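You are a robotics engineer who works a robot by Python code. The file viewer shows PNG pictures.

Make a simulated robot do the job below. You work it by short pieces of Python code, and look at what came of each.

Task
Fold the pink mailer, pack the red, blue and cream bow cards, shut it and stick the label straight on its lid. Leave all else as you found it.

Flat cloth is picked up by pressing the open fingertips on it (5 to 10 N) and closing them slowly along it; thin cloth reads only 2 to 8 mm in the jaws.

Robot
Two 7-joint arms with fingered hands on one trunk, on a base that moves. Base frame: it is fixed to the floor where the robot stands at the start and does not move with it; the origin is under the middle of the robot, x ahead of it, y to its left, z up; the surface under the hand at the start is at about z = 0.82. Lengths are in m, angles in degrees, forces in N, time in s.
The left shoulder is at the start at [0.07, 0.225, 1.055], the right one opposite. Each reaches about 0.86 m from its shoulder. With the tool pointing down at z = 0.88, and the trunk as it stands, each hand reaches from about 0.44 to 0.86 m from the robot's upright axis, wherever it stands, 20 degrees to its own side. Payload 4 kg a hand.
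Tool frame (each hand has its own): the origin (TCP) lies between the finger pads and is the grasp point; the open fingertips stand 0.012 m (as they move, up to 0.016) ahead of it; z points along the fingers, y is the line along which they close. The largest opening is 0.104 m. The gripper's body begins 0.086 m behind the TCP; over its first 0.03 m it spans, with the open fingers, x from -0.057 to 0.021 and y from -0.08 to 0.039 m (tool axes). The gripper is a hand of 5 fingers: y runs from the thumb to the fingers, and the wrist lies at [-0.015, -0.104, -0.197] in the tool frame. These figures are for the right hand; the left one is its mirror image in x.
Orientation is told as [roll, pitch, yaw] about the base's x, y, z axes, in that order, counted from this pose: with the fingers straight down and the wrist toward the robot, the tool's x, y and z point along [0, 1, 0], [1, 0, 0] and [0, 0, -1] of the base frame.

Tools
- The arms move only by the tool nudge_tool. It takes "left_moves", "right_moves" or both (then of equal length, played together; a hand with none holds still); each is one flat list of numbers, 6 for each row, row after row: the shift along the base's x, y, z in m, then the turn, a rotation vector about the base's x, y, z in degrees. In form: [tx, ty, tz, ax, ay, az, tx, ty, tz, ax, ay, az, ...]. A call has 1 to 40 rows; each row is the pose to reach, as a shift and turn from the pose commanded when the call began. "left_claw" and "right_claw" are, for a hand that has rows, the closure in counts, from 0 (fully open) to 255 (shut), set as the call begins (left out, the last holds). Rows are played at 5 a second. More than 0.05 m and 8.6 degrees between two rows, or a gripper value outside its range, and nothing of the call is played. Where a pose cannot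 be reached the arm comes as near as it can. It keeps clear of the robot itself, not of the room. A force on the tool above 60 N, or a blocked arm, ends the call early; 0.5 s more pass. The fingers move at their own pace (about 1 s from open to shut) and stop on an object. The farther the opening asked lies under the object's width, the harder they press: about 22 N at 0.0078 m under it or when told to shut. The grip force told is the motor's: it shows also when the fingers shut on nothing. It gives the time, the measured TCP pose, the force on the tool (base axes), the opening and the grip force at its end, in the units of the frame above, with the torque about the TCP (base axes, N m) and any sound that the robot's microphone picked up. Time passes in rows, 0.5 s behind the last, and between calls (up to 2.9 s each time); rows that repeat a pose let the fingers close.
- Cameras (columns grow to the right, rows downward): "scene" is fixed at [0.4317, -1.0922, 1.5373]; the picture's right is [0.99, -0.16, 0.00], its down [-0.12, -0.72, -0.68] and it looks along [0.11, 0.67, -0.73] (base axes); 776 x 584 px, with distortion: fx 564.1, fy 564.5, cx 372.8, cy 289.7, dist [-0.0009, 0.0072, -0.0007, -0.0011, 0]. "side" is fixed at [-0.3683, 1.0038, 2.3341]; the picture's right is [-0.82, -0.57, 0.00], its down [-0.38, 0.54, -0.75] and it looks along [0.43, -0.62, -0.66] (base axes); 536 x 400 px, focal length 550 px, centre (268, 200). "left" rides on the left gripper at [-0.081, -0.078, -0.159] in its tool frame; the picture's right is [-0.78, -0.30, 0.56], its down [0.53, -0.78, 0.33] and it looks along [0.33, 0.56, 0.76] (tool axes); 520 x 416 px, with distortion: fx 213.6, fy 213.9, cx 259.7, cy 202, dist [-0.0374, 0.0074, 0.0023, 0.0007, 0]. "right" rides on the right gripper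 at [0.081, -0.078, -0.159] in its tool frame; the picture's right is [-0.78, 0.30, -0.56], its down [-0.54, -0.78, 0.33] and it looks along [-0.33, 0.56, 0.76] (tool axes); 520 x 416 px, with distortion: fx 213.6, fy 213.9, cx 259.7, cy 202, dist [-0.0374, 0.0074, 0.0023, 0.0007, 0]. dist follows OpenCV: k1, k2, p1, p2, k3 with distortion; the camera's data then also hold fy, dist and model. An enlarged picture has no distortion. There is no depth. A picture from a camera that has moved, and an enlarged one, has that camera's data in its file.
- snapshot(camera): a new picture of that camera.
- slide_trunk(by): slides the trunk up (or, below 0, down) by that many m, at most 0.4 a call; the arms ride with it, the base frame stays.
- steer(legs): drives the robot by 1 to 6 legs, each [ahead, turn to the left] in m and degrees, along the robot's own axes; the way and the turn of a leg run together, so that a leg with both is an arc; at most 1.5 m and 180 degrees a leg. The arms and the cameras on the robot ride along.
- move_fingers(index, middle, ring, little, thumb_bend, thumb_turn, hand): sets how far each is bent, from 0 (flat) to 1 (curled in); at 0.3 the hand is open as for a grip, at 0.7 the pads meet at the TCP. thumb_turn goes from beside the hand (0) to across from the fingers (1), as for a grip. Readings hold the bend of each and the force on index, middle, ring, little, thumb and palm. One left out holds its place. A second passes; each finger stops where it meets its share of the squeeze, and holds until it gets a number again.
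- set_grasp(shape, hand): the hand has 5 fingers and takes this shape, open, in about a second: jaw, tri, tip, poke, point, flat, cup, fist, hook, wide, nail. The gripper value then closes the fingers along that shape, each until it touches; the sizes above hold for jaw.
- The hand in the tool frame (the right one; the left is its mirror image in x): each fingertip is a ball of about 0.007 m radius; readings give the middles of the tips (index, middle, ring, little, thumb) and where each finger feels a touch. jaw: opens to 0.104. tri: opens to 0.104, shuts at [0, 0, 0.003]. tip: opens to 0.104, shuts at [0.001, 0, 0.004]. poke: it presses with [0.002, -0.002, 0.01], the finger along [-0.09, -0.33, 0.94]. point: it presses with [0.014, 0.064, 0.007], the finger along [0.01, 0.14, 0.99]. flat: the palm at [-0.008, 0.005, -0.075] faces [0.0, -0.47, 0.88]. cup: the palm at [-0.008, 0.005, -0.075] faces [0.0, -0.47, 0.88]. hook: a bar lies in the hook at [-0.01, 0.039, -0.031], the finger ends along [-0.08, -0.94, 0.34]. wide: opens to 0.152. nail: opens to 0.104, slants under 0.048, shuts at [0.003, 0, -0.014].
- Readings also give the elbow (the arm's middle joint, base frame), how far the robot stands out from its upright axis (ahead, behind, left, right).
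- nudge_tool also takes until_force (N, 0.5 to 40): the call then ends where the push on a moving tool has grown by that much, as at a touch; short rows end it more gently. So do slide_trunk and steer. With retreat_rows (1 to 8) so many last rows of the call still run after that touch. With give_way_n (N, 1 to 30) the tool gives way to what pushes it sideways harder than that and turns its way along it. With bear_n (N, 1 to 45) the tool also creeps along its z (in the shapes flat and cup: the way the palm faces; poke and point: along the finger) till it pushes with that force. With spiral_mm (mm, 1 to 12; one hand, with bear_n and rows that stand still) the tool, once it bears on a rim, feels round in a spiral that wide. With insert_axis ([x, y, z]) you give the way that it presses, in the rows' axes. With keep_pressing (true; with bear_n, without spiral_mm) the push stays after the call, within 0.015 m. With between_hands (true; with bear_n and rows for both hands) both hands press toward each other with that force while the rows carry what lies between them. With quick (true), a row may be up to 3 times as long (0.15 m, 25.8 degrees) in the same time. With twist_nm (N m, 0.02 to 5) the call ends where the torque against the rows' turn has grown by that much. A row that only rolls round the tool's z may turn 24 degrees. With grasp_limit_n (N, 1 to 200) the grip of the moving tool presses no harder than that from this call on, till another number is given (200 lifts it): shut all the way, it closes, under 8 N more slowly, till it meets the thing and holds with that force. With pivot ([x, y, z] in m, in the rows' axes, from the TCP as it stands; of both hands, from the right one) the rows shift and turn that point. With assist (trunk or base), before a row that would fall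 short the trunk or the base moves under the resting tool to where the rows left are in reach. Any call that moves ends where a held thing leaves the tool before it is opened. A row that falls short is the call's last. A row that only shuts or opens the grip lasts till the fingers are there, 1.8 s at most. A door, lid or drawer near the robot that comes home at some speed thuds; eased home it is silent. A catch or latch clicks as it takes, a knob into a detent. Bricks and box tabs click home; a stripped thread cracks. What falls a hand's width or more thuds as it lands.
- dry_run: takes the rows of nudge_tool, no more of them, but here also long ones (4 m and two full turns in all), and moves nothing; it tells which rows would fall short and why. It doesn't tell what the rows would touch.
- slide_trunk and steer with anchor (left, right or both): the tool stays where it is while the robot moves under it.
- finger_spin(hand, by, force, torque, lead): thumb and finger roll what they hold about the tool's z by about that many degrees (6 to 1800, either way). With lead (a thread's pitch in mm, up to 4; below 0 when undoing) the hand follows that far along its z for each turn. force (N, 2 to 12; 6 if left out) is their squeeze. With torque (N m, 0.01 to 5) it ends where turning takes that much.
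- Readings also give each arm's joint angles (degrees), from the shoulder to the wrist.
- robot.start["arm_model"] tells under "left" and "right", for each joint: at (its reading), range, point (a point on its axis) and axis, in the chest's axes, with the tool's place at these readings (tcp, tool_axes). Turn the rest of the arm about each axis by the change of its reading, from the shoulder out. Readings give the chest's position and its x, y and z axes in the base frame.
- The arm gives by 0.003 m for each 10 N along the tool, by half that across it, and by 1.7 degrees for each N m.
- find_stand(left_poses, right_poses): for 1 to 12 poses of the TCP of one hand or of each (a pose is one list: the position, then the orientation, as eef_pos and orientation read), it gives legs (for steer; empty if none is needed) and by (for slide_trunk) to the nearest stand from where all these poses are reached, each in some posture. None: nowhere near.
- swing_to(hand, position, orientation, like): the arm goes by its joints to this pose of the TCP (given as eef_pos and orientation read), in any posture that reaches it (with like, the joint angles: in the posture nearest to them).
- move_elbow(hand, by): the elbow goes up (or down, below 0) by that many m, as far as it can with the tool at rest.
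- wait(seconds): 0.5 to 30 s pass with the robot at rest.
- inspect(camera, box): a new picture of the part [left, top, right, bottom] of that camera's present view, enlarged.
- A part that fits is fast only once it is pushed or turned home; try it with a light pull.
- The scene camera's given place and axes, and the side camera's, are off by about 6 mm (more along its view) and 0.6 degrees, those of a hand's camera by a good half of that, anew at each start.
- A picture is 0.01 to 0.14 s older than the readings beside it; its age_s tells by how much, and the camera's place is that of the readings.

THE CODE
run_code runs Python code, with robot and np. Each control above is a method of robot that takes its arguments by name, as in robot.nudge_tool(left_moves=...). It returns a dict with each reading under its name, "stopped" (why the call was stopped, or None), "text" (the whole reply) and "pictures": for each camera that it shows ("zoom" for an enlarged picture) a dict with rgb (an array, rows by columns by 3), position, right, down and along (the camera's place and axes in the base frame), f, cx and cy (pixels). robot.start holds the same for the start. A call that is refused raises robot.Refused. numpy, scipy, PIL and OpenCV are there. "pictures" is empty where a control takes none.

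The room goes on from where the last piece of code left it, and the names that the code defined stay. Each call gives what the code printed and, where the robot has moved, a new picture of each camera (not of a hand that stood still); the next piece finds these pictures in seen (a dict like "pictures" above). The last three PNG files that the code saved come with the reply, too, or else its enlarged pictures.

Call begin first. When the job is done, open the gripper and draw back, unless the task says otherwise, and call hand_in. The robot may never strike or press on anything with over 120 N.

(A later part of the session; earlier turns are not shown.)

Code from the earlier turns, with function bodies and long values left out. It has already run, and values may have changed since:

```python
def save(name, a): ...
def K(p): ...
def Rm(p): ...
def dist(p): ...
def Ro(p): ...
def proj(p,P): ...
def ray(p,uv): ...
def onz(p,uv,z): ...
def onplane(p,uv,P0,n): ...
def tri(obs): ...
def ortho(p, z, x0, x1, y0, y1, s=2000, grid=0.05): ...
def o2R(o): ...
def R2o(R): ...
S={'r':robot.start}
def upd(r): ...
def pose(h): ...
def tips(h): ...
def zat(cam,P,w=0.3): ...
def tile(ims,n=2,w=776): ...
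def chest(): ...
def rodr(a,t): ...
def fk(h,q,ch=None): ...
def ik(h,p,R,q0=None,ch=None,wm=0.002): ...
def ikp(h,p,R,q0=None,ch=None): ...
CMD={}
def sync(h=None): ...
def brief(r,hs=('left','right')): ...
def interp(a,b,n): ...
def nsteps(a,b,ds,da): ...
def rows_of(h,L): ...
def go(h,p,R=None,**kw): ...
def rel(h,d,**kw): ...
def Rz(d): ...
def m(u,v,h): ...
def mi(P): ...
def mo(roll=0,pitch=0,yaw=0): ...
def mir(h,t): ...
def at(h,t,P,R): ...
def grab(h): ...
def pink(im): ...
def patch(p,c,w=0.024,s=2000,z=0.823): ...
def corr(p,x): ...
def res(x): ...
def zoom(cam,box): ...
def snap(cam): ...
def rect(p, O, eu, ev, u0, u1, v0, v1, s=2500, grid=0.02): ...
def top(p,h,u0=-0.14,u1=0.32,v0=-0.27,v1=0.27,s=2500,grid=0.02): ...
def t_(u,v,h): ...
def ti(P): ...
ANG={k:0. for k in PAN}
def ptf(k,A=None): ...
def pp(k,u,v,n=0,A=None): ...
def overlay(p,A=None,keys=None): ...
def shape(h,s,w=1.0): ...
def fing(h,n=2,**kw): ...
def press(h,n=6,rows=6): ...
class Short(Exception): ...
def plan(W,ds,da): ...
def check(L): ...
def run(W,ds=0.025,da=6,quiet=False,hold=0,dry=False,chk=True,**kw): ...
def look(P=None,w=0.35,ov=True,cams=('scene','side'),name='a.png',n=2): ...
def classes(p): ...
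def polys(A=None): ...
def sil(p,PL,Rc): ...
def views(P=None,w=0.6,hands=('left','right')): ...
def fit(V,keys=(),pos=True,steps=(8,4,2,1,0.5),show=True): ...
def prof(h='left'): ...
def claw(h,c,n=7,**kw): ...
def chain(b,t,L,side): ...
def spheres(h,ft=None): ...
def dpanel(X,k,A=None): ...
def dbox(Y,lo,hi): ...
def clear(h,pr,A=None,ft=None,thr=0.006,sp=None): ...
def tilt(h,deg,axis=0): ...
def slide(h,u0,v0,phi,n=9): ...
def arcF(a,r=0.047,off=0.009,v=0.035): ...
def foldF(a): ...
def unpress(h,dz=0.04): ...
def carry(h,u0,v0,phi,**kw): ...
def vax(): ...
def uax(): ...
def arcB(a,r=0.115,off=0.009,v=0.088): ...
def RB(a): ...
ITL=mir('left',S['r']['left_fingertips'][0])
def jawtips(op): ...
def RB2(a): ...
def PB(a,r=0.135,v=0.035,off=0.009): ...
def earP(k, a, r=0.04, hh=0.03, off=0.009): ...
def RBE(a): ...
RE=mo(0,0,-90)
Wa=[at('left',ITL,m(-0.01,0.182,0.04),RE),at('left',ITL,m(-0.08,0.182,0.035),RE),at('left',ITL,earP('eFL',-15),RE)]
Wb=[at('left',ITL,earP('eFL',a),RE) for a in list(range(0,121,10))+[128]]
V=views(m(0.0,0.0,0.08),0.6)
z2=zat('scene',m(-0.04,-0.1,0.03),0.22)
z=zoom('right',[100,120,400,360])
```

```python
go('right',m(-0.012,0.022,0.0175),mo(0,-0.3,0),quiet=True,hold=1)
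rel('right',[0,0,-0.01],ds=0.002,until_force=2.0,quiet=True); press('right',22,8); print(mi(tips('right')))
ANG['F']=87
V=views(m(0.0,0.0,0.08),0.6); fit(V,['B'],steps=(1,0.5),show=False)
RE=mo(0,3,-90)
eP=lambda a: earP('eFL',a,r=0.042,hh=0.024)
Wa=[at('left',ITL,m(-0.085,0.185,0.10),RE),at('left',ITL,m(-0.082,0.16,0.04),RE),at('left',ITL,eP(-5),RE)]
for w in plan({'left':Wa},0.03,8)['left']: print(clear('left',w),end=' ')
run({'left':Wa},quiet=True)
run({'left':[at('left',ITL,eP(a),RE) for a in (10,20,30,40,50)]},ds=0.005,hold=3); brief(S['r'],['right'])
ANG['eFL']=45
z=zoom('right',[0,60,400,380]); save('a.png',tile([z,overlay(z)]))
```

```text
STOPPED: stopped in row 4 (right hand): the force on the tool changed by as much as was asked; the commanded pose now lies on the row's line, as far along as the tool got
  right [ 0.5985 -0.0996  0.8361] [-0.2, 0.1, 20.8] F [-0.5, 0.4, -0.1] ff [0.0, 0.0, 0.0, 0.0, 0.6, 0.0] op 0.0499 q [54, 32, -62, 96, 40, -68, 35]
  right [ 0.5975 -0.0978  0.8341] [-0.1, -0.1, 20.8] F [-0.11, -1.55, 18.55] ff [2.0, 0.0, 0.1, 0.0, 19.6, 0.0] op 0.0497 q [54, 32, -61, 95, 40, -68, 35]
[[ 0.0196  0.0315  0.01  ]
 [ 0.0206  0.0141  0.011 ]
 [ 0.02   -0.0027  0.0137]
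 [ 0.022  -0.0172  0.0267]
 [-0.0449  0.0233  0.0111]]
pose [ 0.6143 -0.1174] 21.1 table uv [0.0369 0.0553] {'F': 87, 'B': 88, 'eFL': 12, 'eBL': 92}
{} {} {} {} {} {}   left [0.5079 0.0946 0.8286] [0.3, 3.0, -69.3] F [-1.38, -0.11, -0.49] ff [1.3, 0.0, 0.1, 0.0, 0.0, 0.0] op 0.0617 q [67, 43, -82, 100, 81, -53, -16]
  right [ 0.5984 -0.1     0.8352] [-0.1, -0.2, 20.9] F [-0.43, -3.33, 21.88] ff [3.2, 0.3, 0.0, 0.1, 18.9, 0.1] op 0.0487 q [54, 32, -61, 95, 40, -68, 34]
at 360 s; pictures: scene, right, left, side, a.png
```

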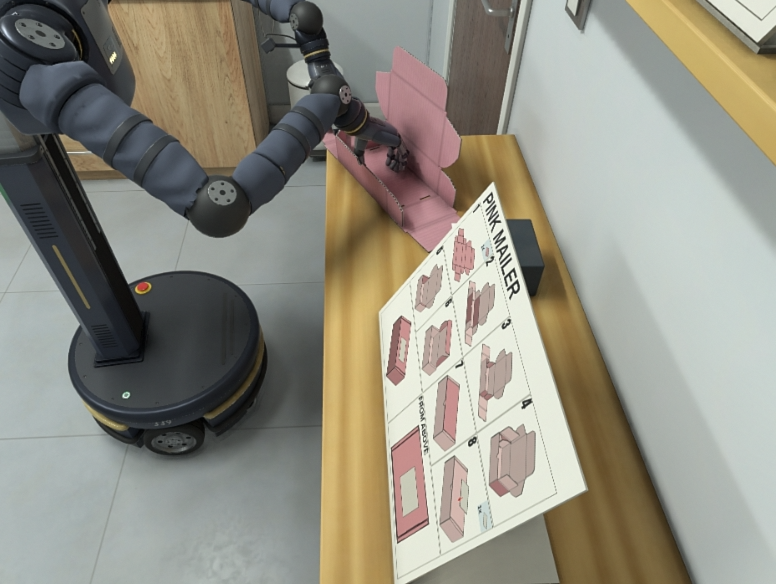

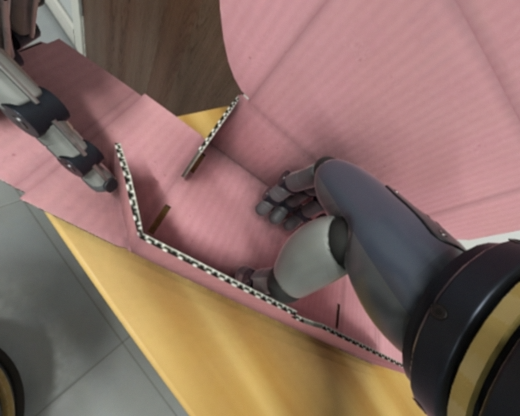

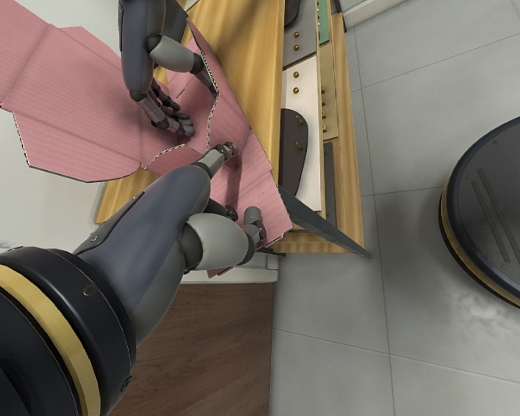

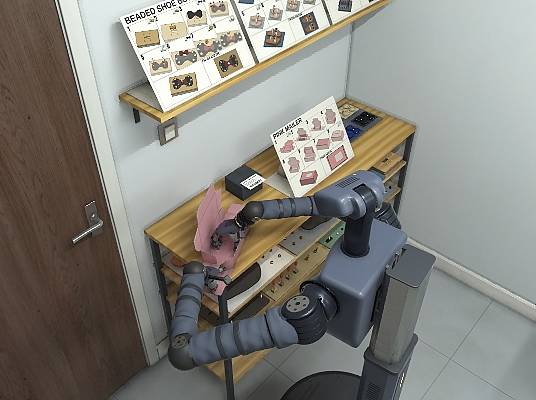

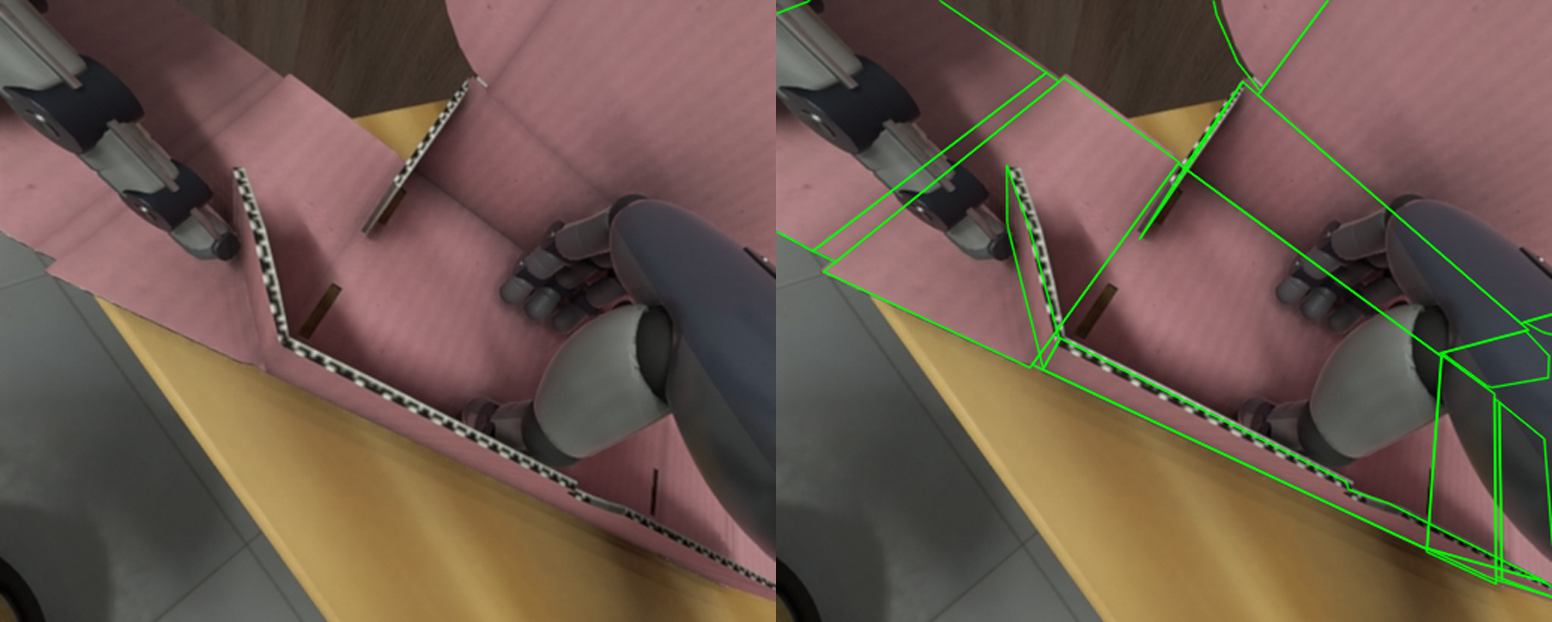

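```python
print(clear('left',at('left',ITL,eP(130),RE),dict(ANG,eFL=130)))
run({'left':[at('left',ITL,eP(a),RE) for a in list(range(60,121,10))+[129]]},ds=0.005,hold=3)
z1=zoom('right',[0,60,400,380])
run({'left':[at('left',ITL,eP(a),RE) for a in (110,90,75)]+[at('left',ITL,m(-0.02,0.16,0.05),RE),at('left',ITL,m(0.0,0.19,0.09),RE)]},ds=0.012,hold=3)
ANG['eFL']=90
z=zoom('right',[0,60,400,380]); save('a.png',tile([z1,z,overlay(z),zat('side',m(0,0.1,0.03),0.25)]))
```

```text
{'eFL': ('ind2', -0.7)}
  left [0.5382 0.0505 0.8303] [0.1, 2.9, -68.9] F [-0.16, 1.09, -0.27] ff [0.9, 0.0, 0.0, 0.1, 0.0, 0.0] op 0.061 q [70, 34, -83, 92, 81, -53, -14]
  left [0.5197 0.1543 0.8919] [0.0, 3.1, -69.2] F [-0.27, -0.13, 0.41] ff [0.0, 0.0, 0.1, 0.0, 0.0, 0.0] op 0.062 q [72, 51, -77, 101, 92, -60, -23]
at 368 s; pictures: scene, left, side, a.png
```

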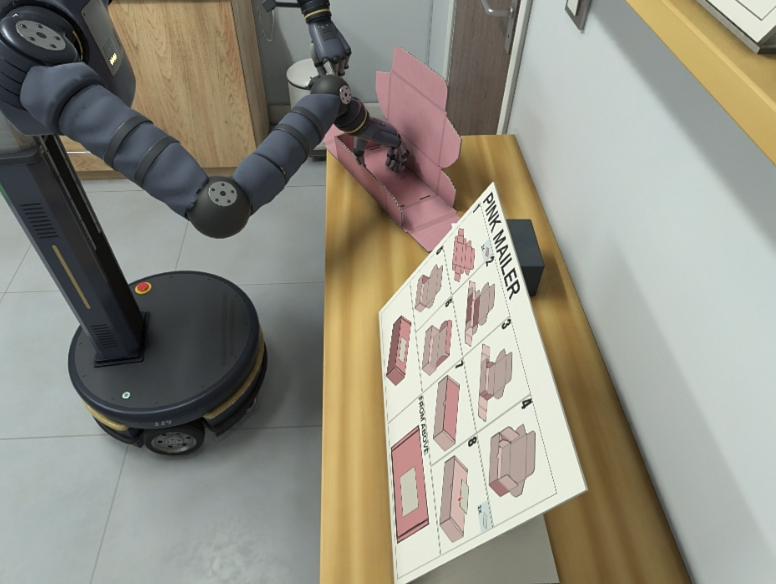

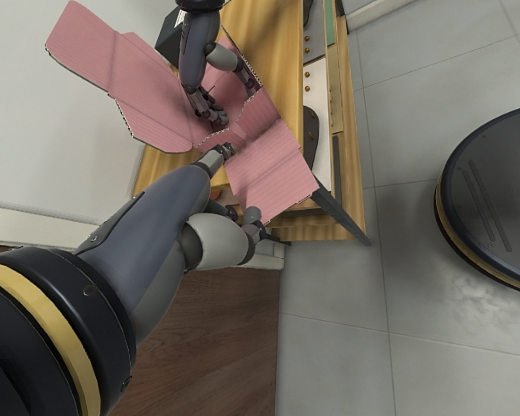

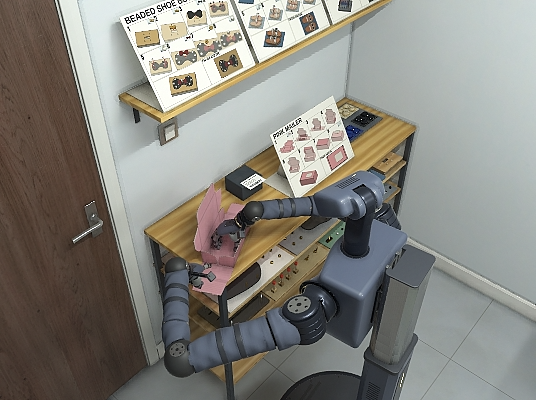

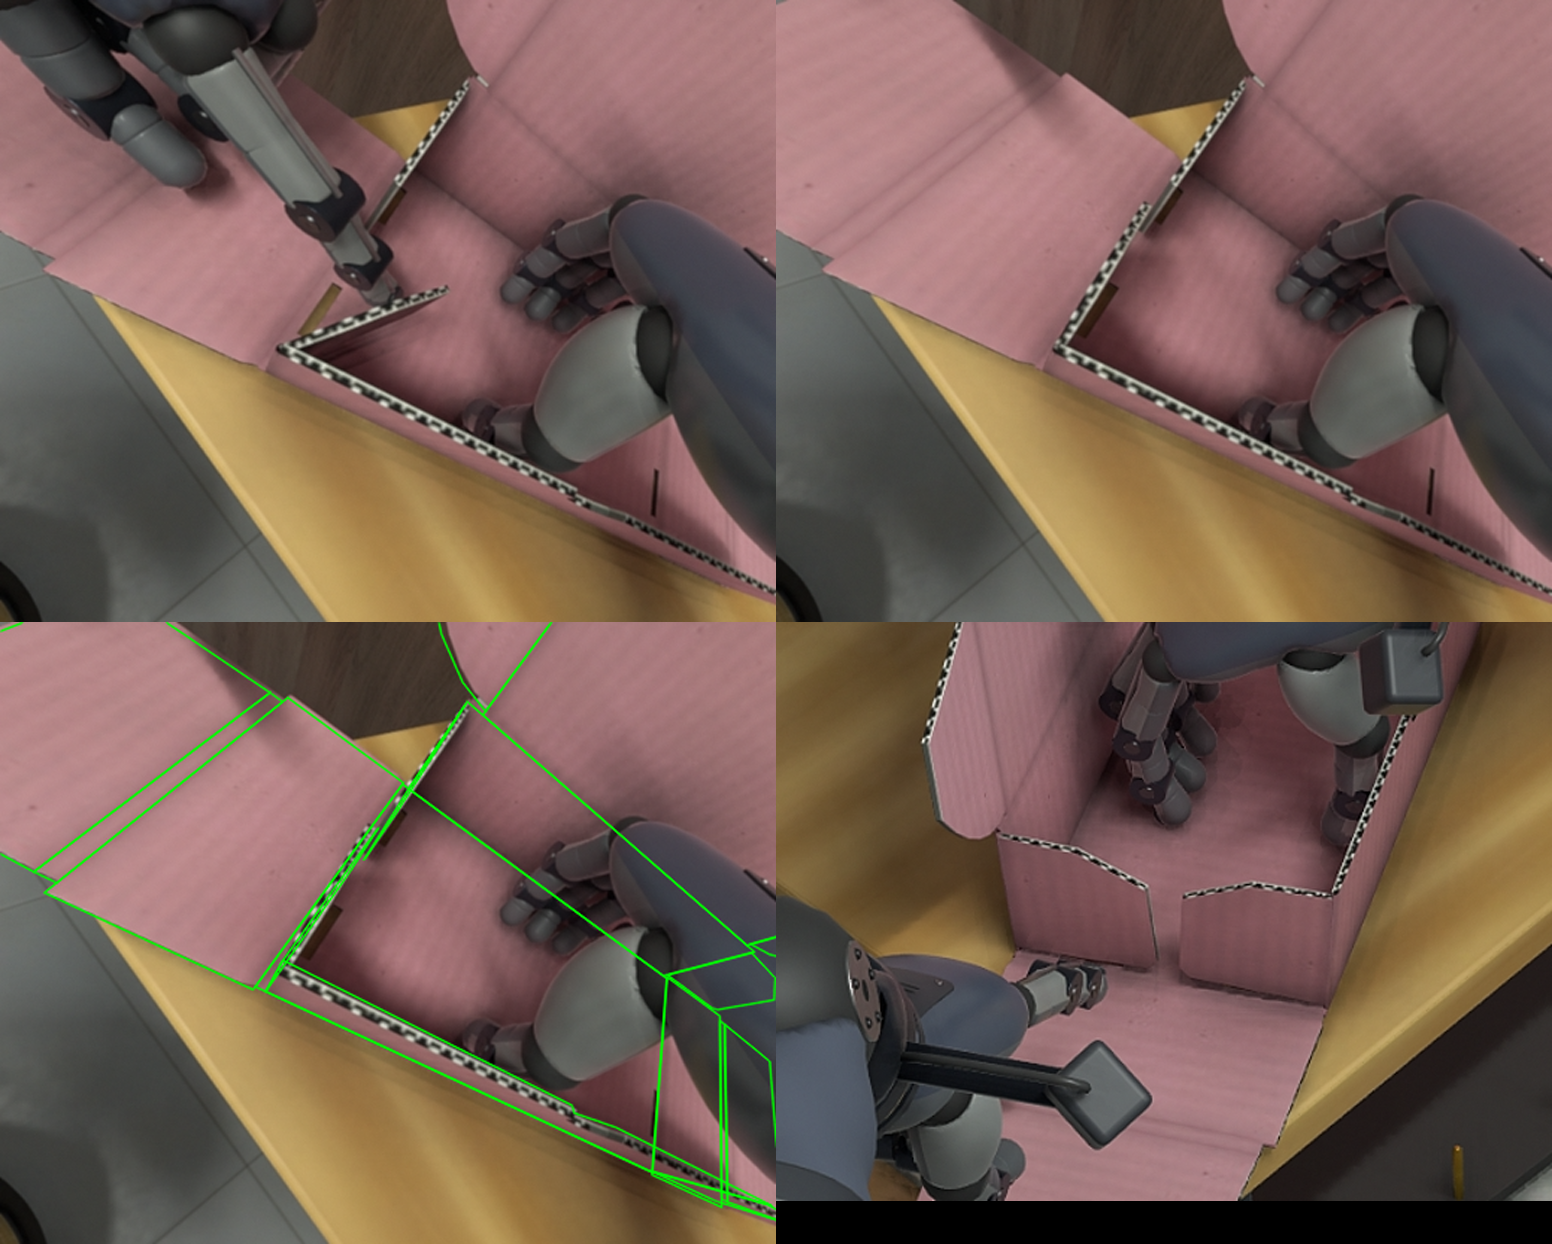

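```python
ANG['F']=86; ANG['eBL']=92; ANG['eFL']=90
unpress('right',0.005)
print(mi(pose('right')[0]))
go('right',m(-0.006,0.015,0.028),mo(0,0.3,0),quiet=True,right_claw=170,hold=3)
go('right',m(-0.006,-0.045,0.026),mo(0,0.3,0),quiet=True,hold=1); print(clear('right',pose('right')))
rel('right',[0,0,-0.02],ds=0.003,until_force=2.0,quiet=True); press('right',18,8); print(mi(tips('right')))
V=views(m(0.0,0.0,0.08),0.6); fit(V,['B'],steps=(1,0.5),show=False)
def sideA(sd,o,b):
    return dict(ANG,**{'o'+sd:o,'s'+sd:min(b,90),'i'+sd:max(b-90,0)})
def sideP(sd,o,b,d,u=0.0,off=0.009):
    g=1 if sd=='L' else -1
    return pp('i'+sd,u*1e3,g*(177.5+d*1e3),-off*1e3,sideA(sd,o,b))
def sideplan(h,sd,IT,u=0.0):
    g=1 if sd=='L' else -1; P=[]
    for o in range(0,91,10): P.append((o,0,0.016,np.interp(o,[0,25,90],[-41,-41,-15])))
    P.append((90,5,0.03,-12))
    for b in range(15,126,10): P.append((90,b,0.042,np.interp(b,[0,60,125],[-12,0,18])))
    return [(o,b,at(h,IT,sideP(sd,o,b,d,u),mo(0,pt,-90*g))) for o,b,d,pt in P]
SP=sideplan('left','L',ITL,0.0)
for o,b,w in SP[::2]+SP[-1:]: print(o,b,clear('left',w,sideA('L',o,b),thr=0.003))
RS=mo(0,-41,-90)
Wa=[at('left',ITL,m(0.0,0.27,0.07),mo(0,-20,-90)),at('left',ITL,m(0.0,0.27,-0.018),RS),at('left',ITL,m(0.0,0.194,-0.018),RS)]
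for w in plan({'left':Wa},0.03,8)['left']: print(clear('left',w),end=' ')
run({'left':Wa+[w for _,_,w in SP]},dry=True)
```

```text
[-0.0085  0.0217  0.0292]
  off right 0.0033 0.2
{}
STOPPED: stopped in row 5 (right hand): the force on the tool changed by as much as was asked; the commanded pose now lies on the row's line, as far along as the tool got
  right [ 0.6241 -0.1614  0.8345] [0.1, 0.3, 21.1] F [0.8, -0.4, 0.7] ff [0.4, 0.0, 0.0, 0.0, 0.0, 0.0] op 0.036 q [54, 37, -58, 90, 47, -64, 25]
  right [ 0.626  -0.1602  0.8347] [0.3, -0.3, 21.1] F [-0.26, -1.01, 15.48] ff [6.9, 0.1, 0.0, 0.0, 10.8, 0.0] op 0.0347 q [54, 37, -58, 90, 47, -63, 24]
[[ 0.02   -0.0385  0.011 ]
 [ 0.0193 -0.0545  0.0106]
 [ 0.0205 -0.0719  0.014 ]
 [ 0.0229 -0.0857  0.0263]
 [-0.0285 -0.0444  0.0118]]
pose [ 0.6143 -0.1174] 21.1 table uv [0.0369 0.0553] {'F': 86, 'B': 88, 'eFL': 90, 'eBL': 92}
0 0 {'iL': ('ind0', -1.1)}
20 0 {'iL': ('ind2', -0.1)}
40 0 {'iL': ('ind2', -0.1)}
60 0 {'iL': ('ind2', -0.0)}
80 0 {'iL': ('ind2', 0.0)}
90 5 {'iL': ('ind2', 0.1)}
90 25 {'iL': ('ind2', 0.2)}
90 45 {'dL': ('lit0', 0.8), 'iL': ('ind2', 0.2)}
90 65 {'dL': ('lit0', -4.3), 'iL': ('ind2', 0.3)}
90 85 {'dL': ('palm', -7.9), 'iL': ('ind2', 0.3)}
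90 105 {'dL': ('palm', -8.2), 'iL': ('ind2', 0.3)}
90 125 {'dL': ('palm', -8.5), 'iL': ('ind2', 0.3)}
90 125 {'dL': ('palm', -8.5), 'iL': ('ind2', 0.3)}
{} {} {} {} {} {} {} {} {} {} dry: ok 36
at 375 s; pictures: scene, right, side, 471_zoom.png, 472_zoom.png, 473_zoom.png
```

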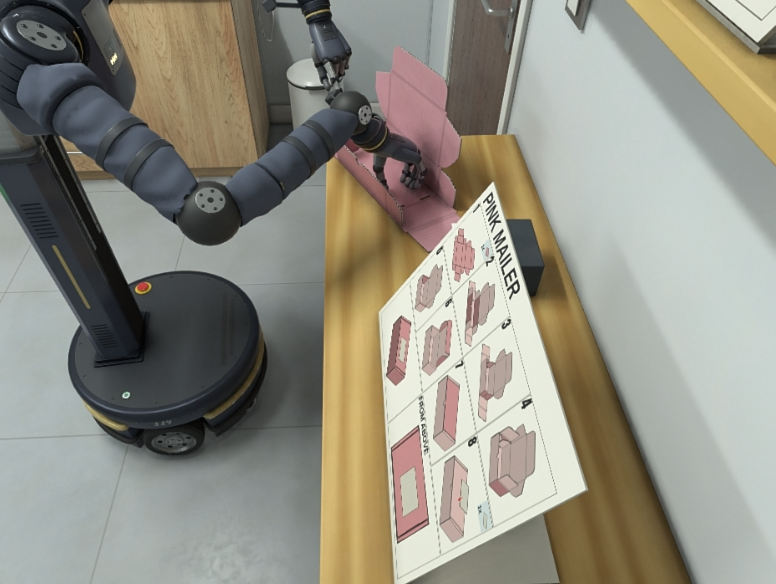

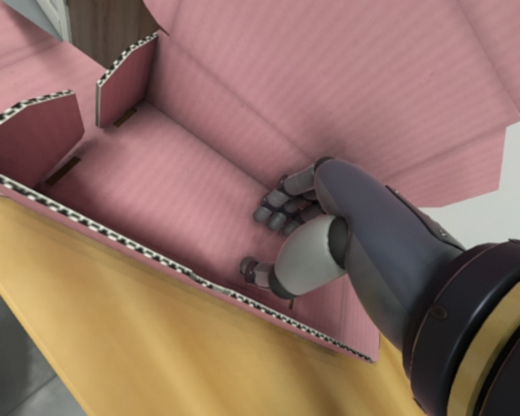

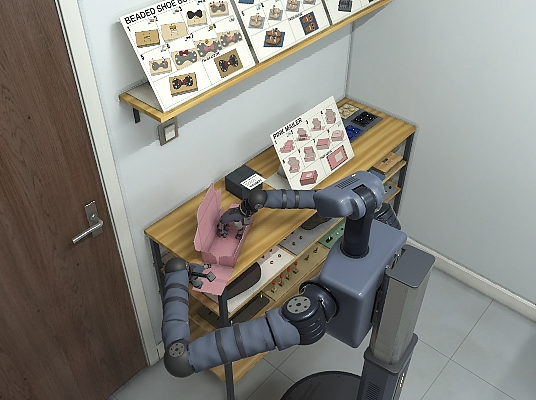

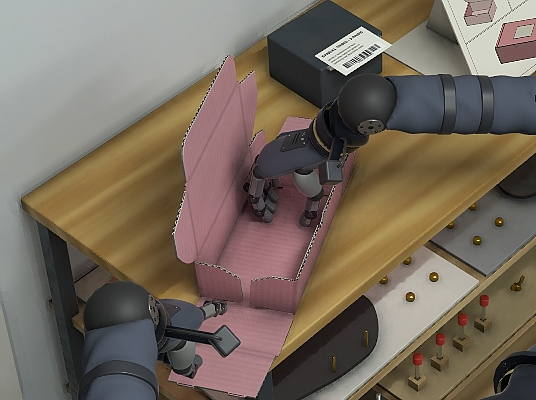

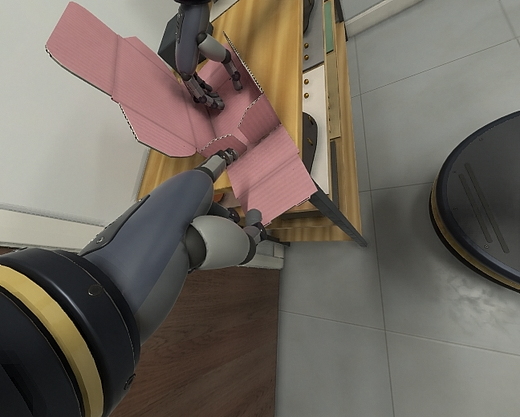

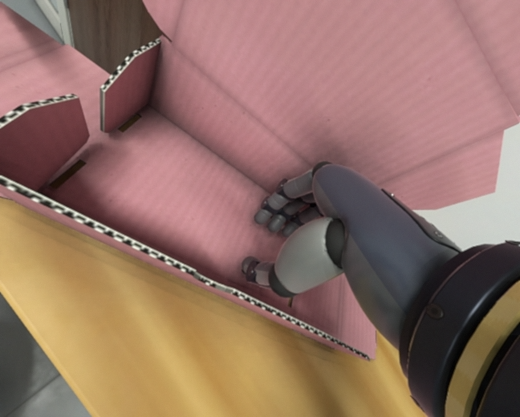

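```python
def sideplan(h,sd,IT,u0=0.0,u1=-0.02):
    g=1 if sd=='L' else -1; P=[]
    for o in range(0,91,10): P.append((o,0,0.016,np.interp(o,[0,25,90],[-41,-41,-15]),np.interp(o,[20,80],[u0,u1])))
    P.append((90,5,0.03,-12,u1))
    for b in range(15,126,10): P.append((90,b,0.042,np.interp(b,[0,60,125],[-12,0,18]),u1))
    return [(o,b,at(h,IT,sideP(sd,o,b,d,u),mo(0,pt,-90*g))) for o,b,d,pt,u in P]
SP=sideplan('left','L',ITL)
for o,b,w in SP[-6::2]+SP[-1:]: print(o,b,clear('left',w,sideA('L',o,b),thr=0.003))
run({'left':Wa},quiet=True,ds=0.02)
run({'left':[w for _,_,w in SP[:10]]},ds=0.008,hold=3); brief(S['r'],['right'])
ANG.update(sideA('L',88,3))
V=views(m(0.0,0.05,0.06),0.45); save('a.png',tile([overlay(p) for p in V]))
```

```text
90 75 {'iL': ('ind2', 0.3)}
90 95 {'iL': ('ind2', 0.3)}
90 115 {'iL': ('ind2', 0.3)}
90 125 {'iL': ('ind2', 0.3)}
  left [0.5325 0.0707 0.8617] [0.1, -15.4, -68.9] F [0.02, 0.85, -0.35] ff [0.8, 0.1, 0.0, 0.0, 0.1, 0.0] op 0.061 q [66, 47, -81, 100, 94, -35, -28]
  right [ 0.6259 -0.1601  0.8346] [0.3, -0.3, 21.1] F [0.08, -1.55, 17.67] ff [6.6, 0.0, 0.0, 0.1, 10.9, 0.1] op 0.0354 q [54, 37, -58, 90, 47, -63, 25]
at 384 s; pictures: scene, left, side, a.png
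```

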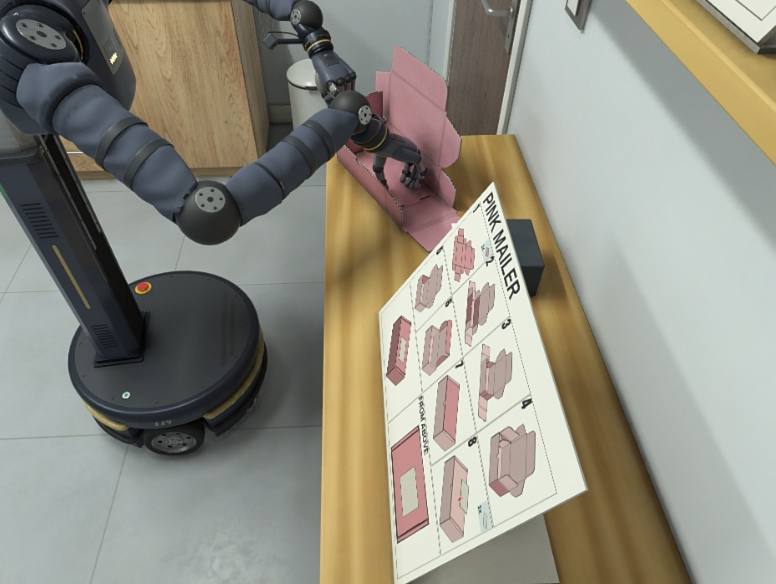

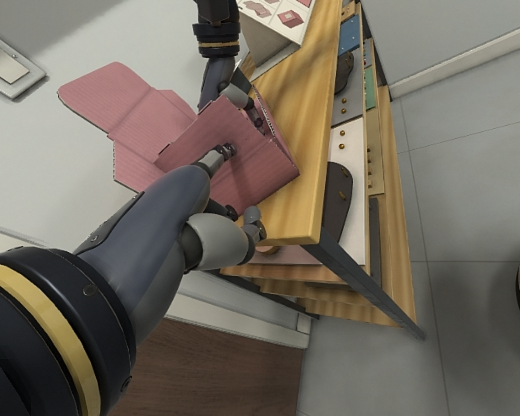

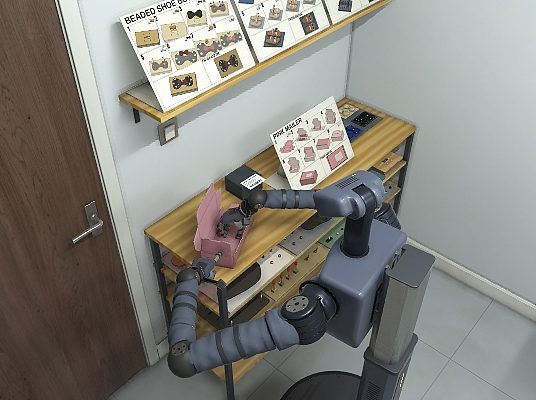

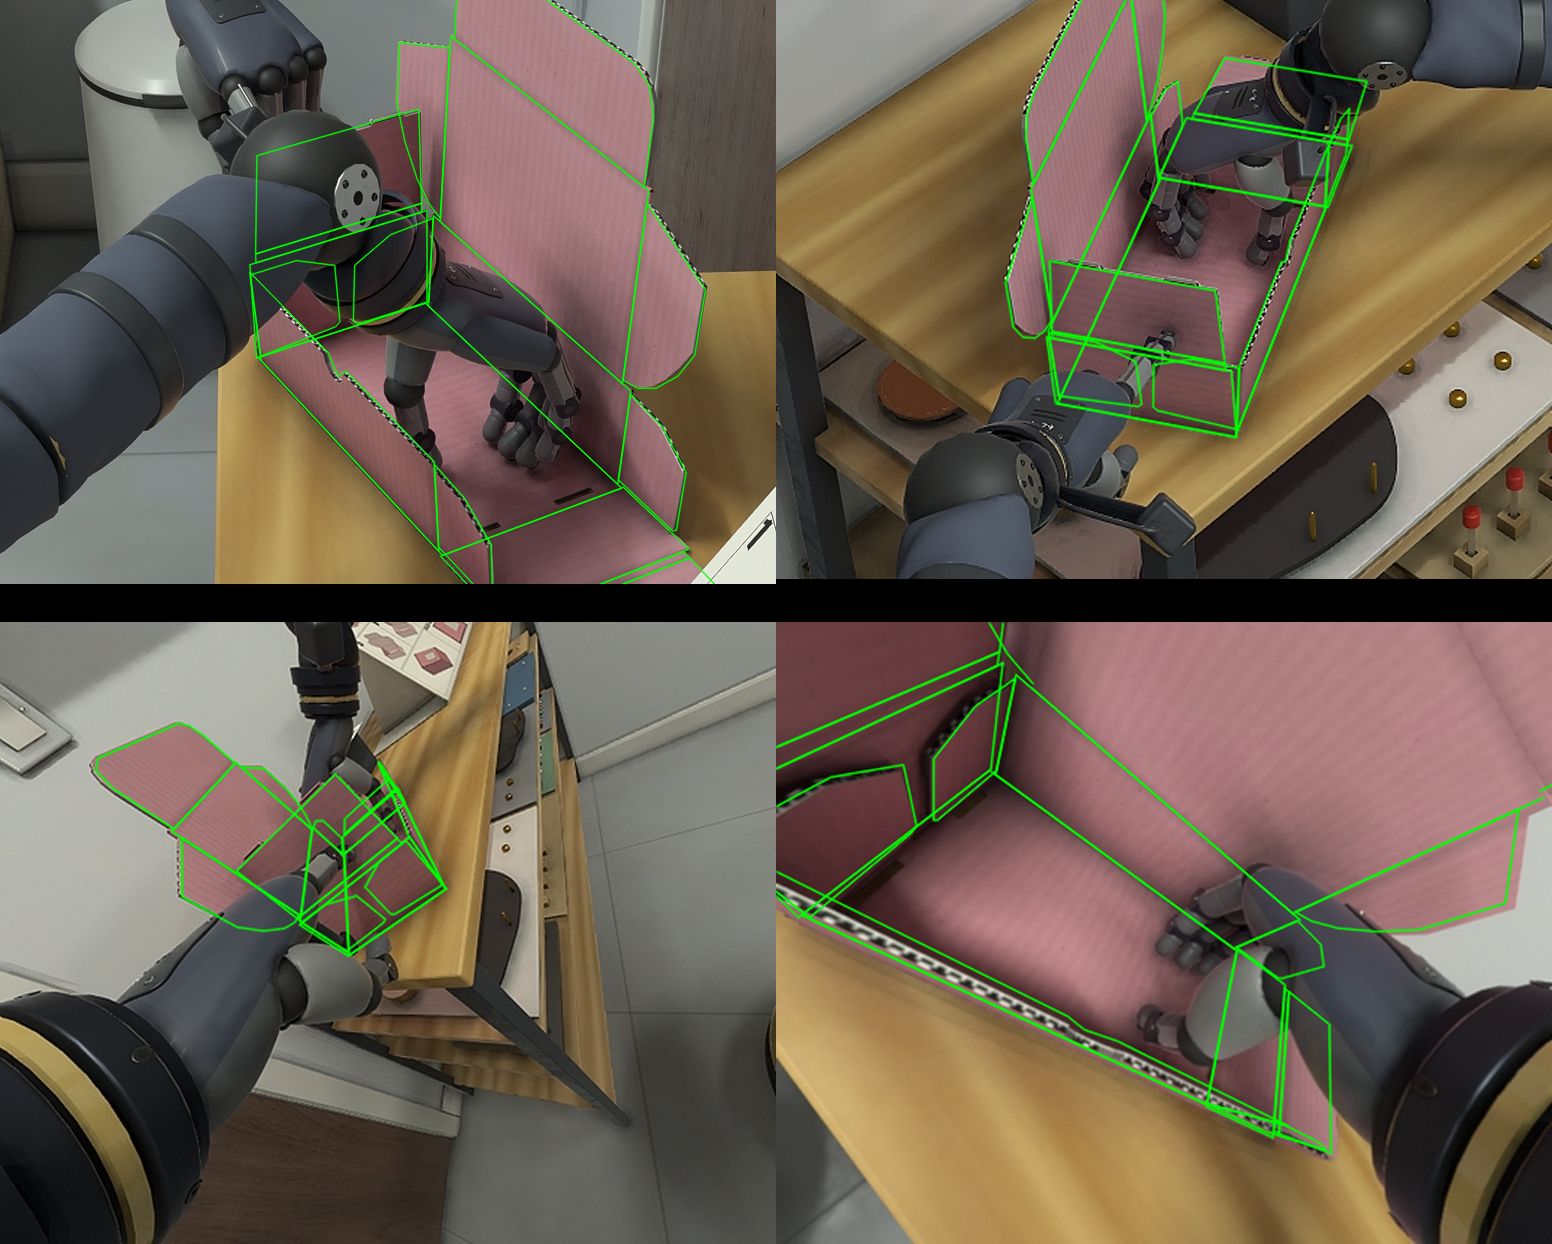

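```python
run({'left':[w for o,b,w in SP[10:] if b<=45]},ds=0.006,hold=3)
z0=zoom('right',[0,0,330,264])
run({'left':[w for o,b,w in SP[10:] if 45<b<=85]},ds=0.006,hold=3)
ANG.update(sideA('L',90,85))
V=views(m(0.0,0.06,0.06),0.35); save('a.png',tile([z0,overlay(V[1]),overlay(V[2]),overlay(V[3])]))
```

```text
left [0.5422 0.043  0.8954] [0.1, -3.2, -68.9] F [-1.04, 1.83, 0.79] ff [1.9, 0.0, 0.0, 0.0, 0.0, 0.0] op 0.0608 q [77, 37, -85, 96, 89, -50, -14]
  left [0.5481 0.0273 0.8856] [0.0, 6.7, -68.7] F [-0.08, 1.16, 1.62] ff [1.6, 0.1, 0.0, 0.0, 0.0, 0.1] op 0.062 q [81, 29, -88, 89, 87, -58, -10]
at 389 s; pictures: scene, left, side, a.png
```

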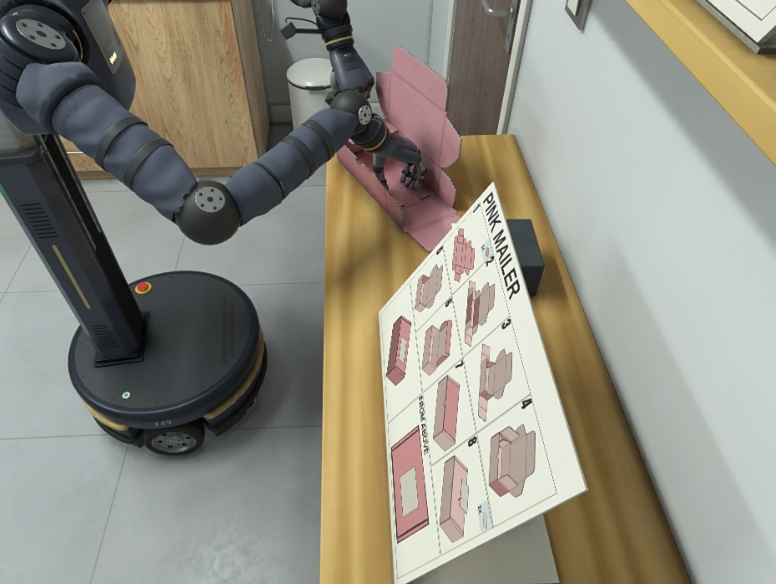

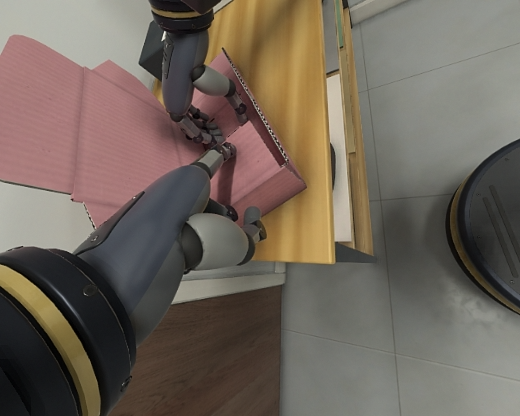

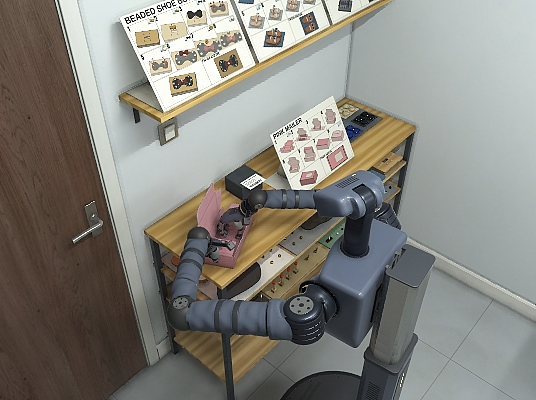

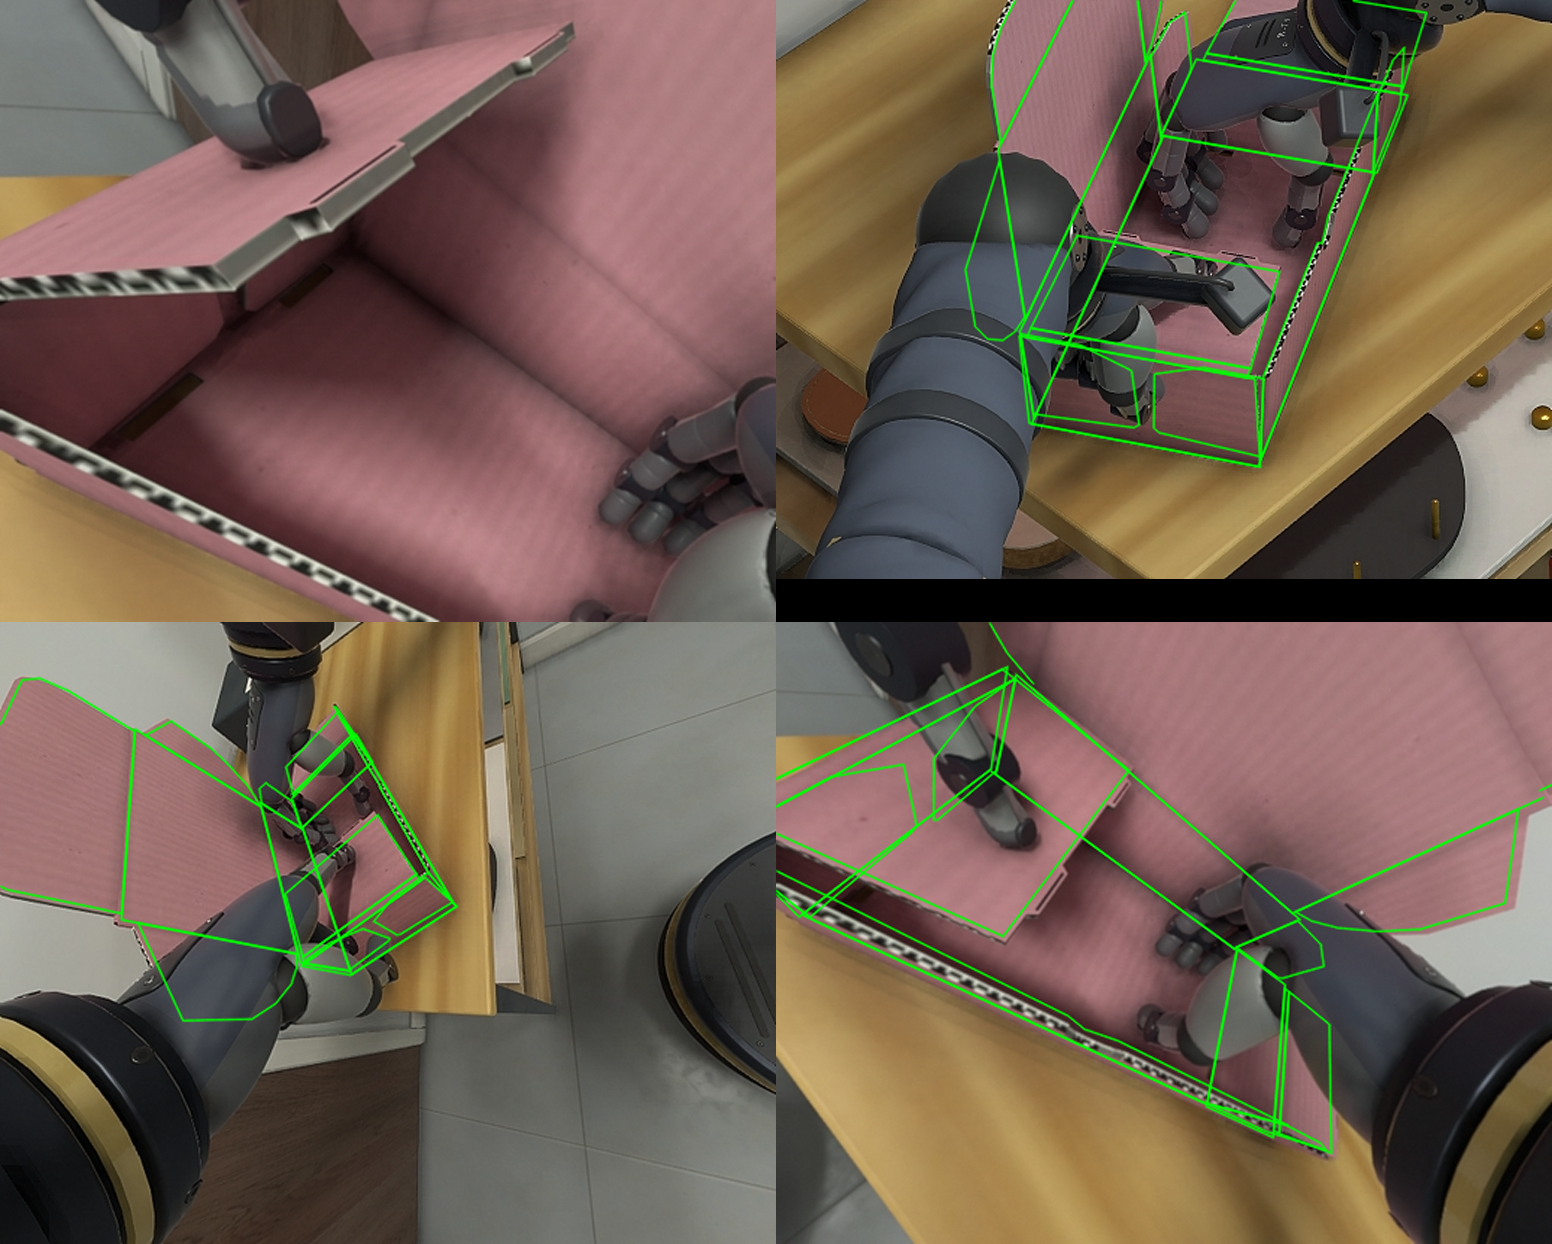

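```python
run({'left':[w for o,b,w in SP[10:] if 85<b<=125]},ds=0.005,hold=3)
ANG.update(sideA('L',90,125))
V=views(m(0.0,0.06,0.06),0.35); save('a.png',tile([V[1],overlay(V[1]),zoom('left',[130,70,390,278]),overlay(V[3])]))
```

```text
left [0.5472 0.0307 0.8758] [0.1, 17.9, -68.7] F [0.06, -0.3, 2.51] ff [1.9, 0.0, 0.1, 0.0, 0.1, 0.1] op 0.0634 q [84, 22, -92, 83, 88, -66, -9]
at 391 s; pictures: scene, left, side, a.png
```

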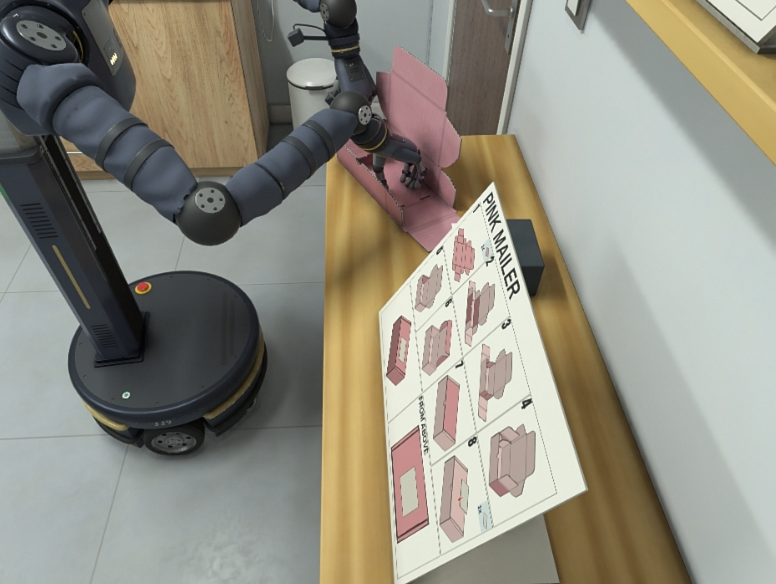

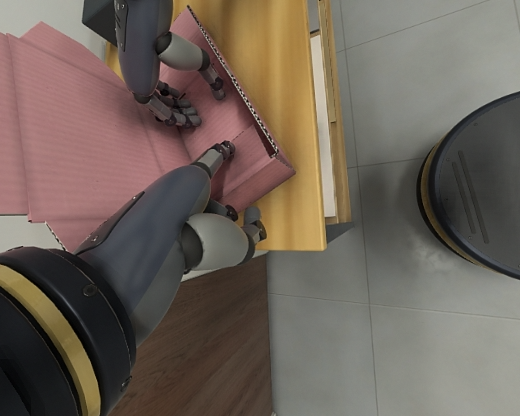

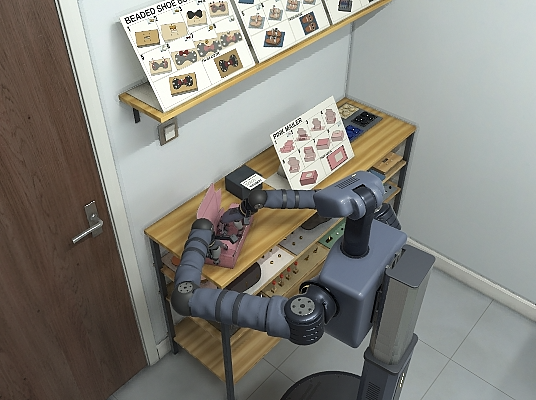

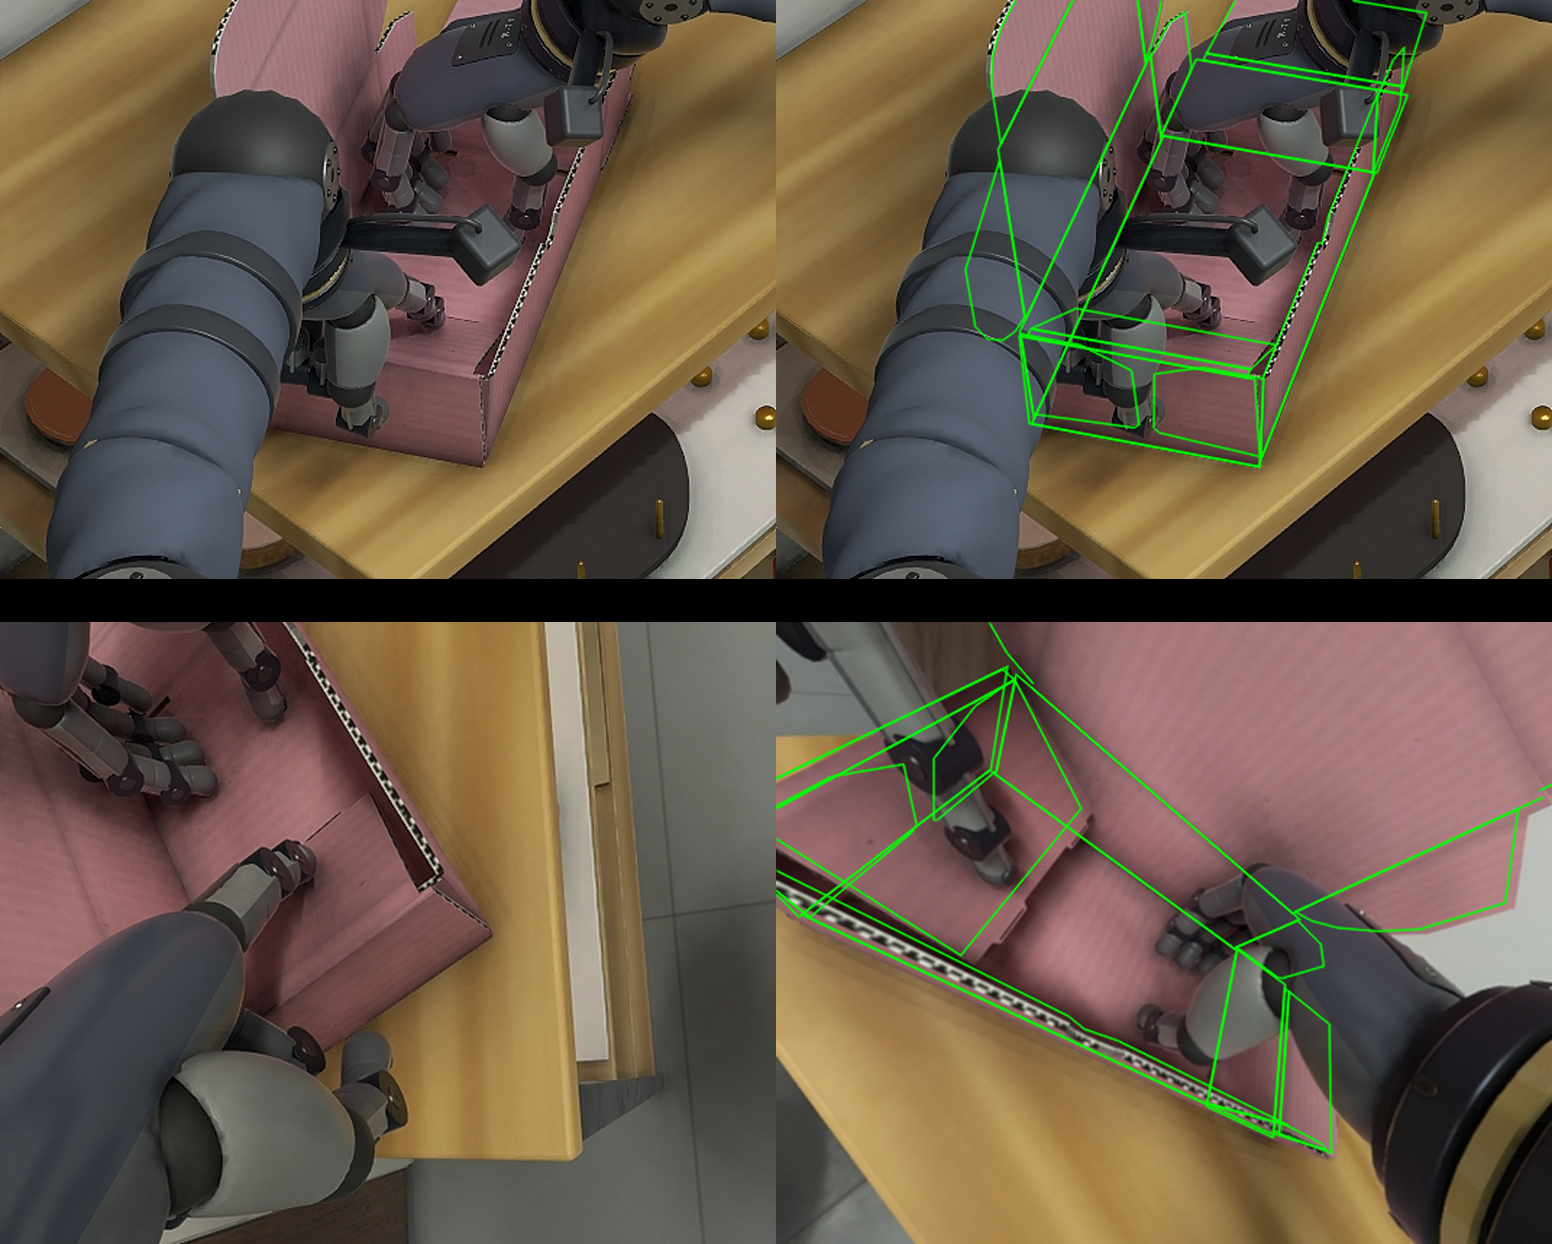

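```python
def SW(h,sd,IT,b,d=0.045,u=-0.02,off=0.009):
    g=1 if sd=='L' else -1
    return at(h,IT,sideP(sd,90,b,d,u,off),mo(0,np.interp(b,[125,155,180],[18,42,56]),-90*g))
for b in (135,145,155,165,175,180): print(b,clear('left',SW('left','L',ITL,b),sideA('L',90,b),thr=0.005))
run({'left':[SW('left','L',ITL,b) for b in (135,145,155,165,175,180)]},dry=True)
run({'left':[SW('left','L',ITL,b) for b in (135,145,155)]},ds=0.005,da=3,hold=3)
ANG.update(sideA('L',90,155))
V=views(m(0.0,0.06,0.06),0.35); save('a.png',tile([V[1],overlay(V[1]),zoom('left',[130,70,390,278]),overlay(V[3])]))
```

```text
135 {'iL': ('ind2', 3.4)}
145 {'iL': ('ind2', 3.5)}
155 {'iL': ('ind2', 3.5)}
165 {'iL': ('ind2', 3.5)}
175 {'iL': ('ind2', 3.6)}
180 {'iL': ('ind2', 3.6)}
dry: ok 9
  left [0.5473 0.0295 0.8949] [0.1, 42.0, -68.5] F [0.07, -1.33, 1.45] ff [1.9, 0.0, 0.0, 0.0, 0.0, 0.0] op 0.0639 q [89, 5, -97, 62, 92, -88, -11]
at 393 s; pictures: scene, left, side, a.png
```

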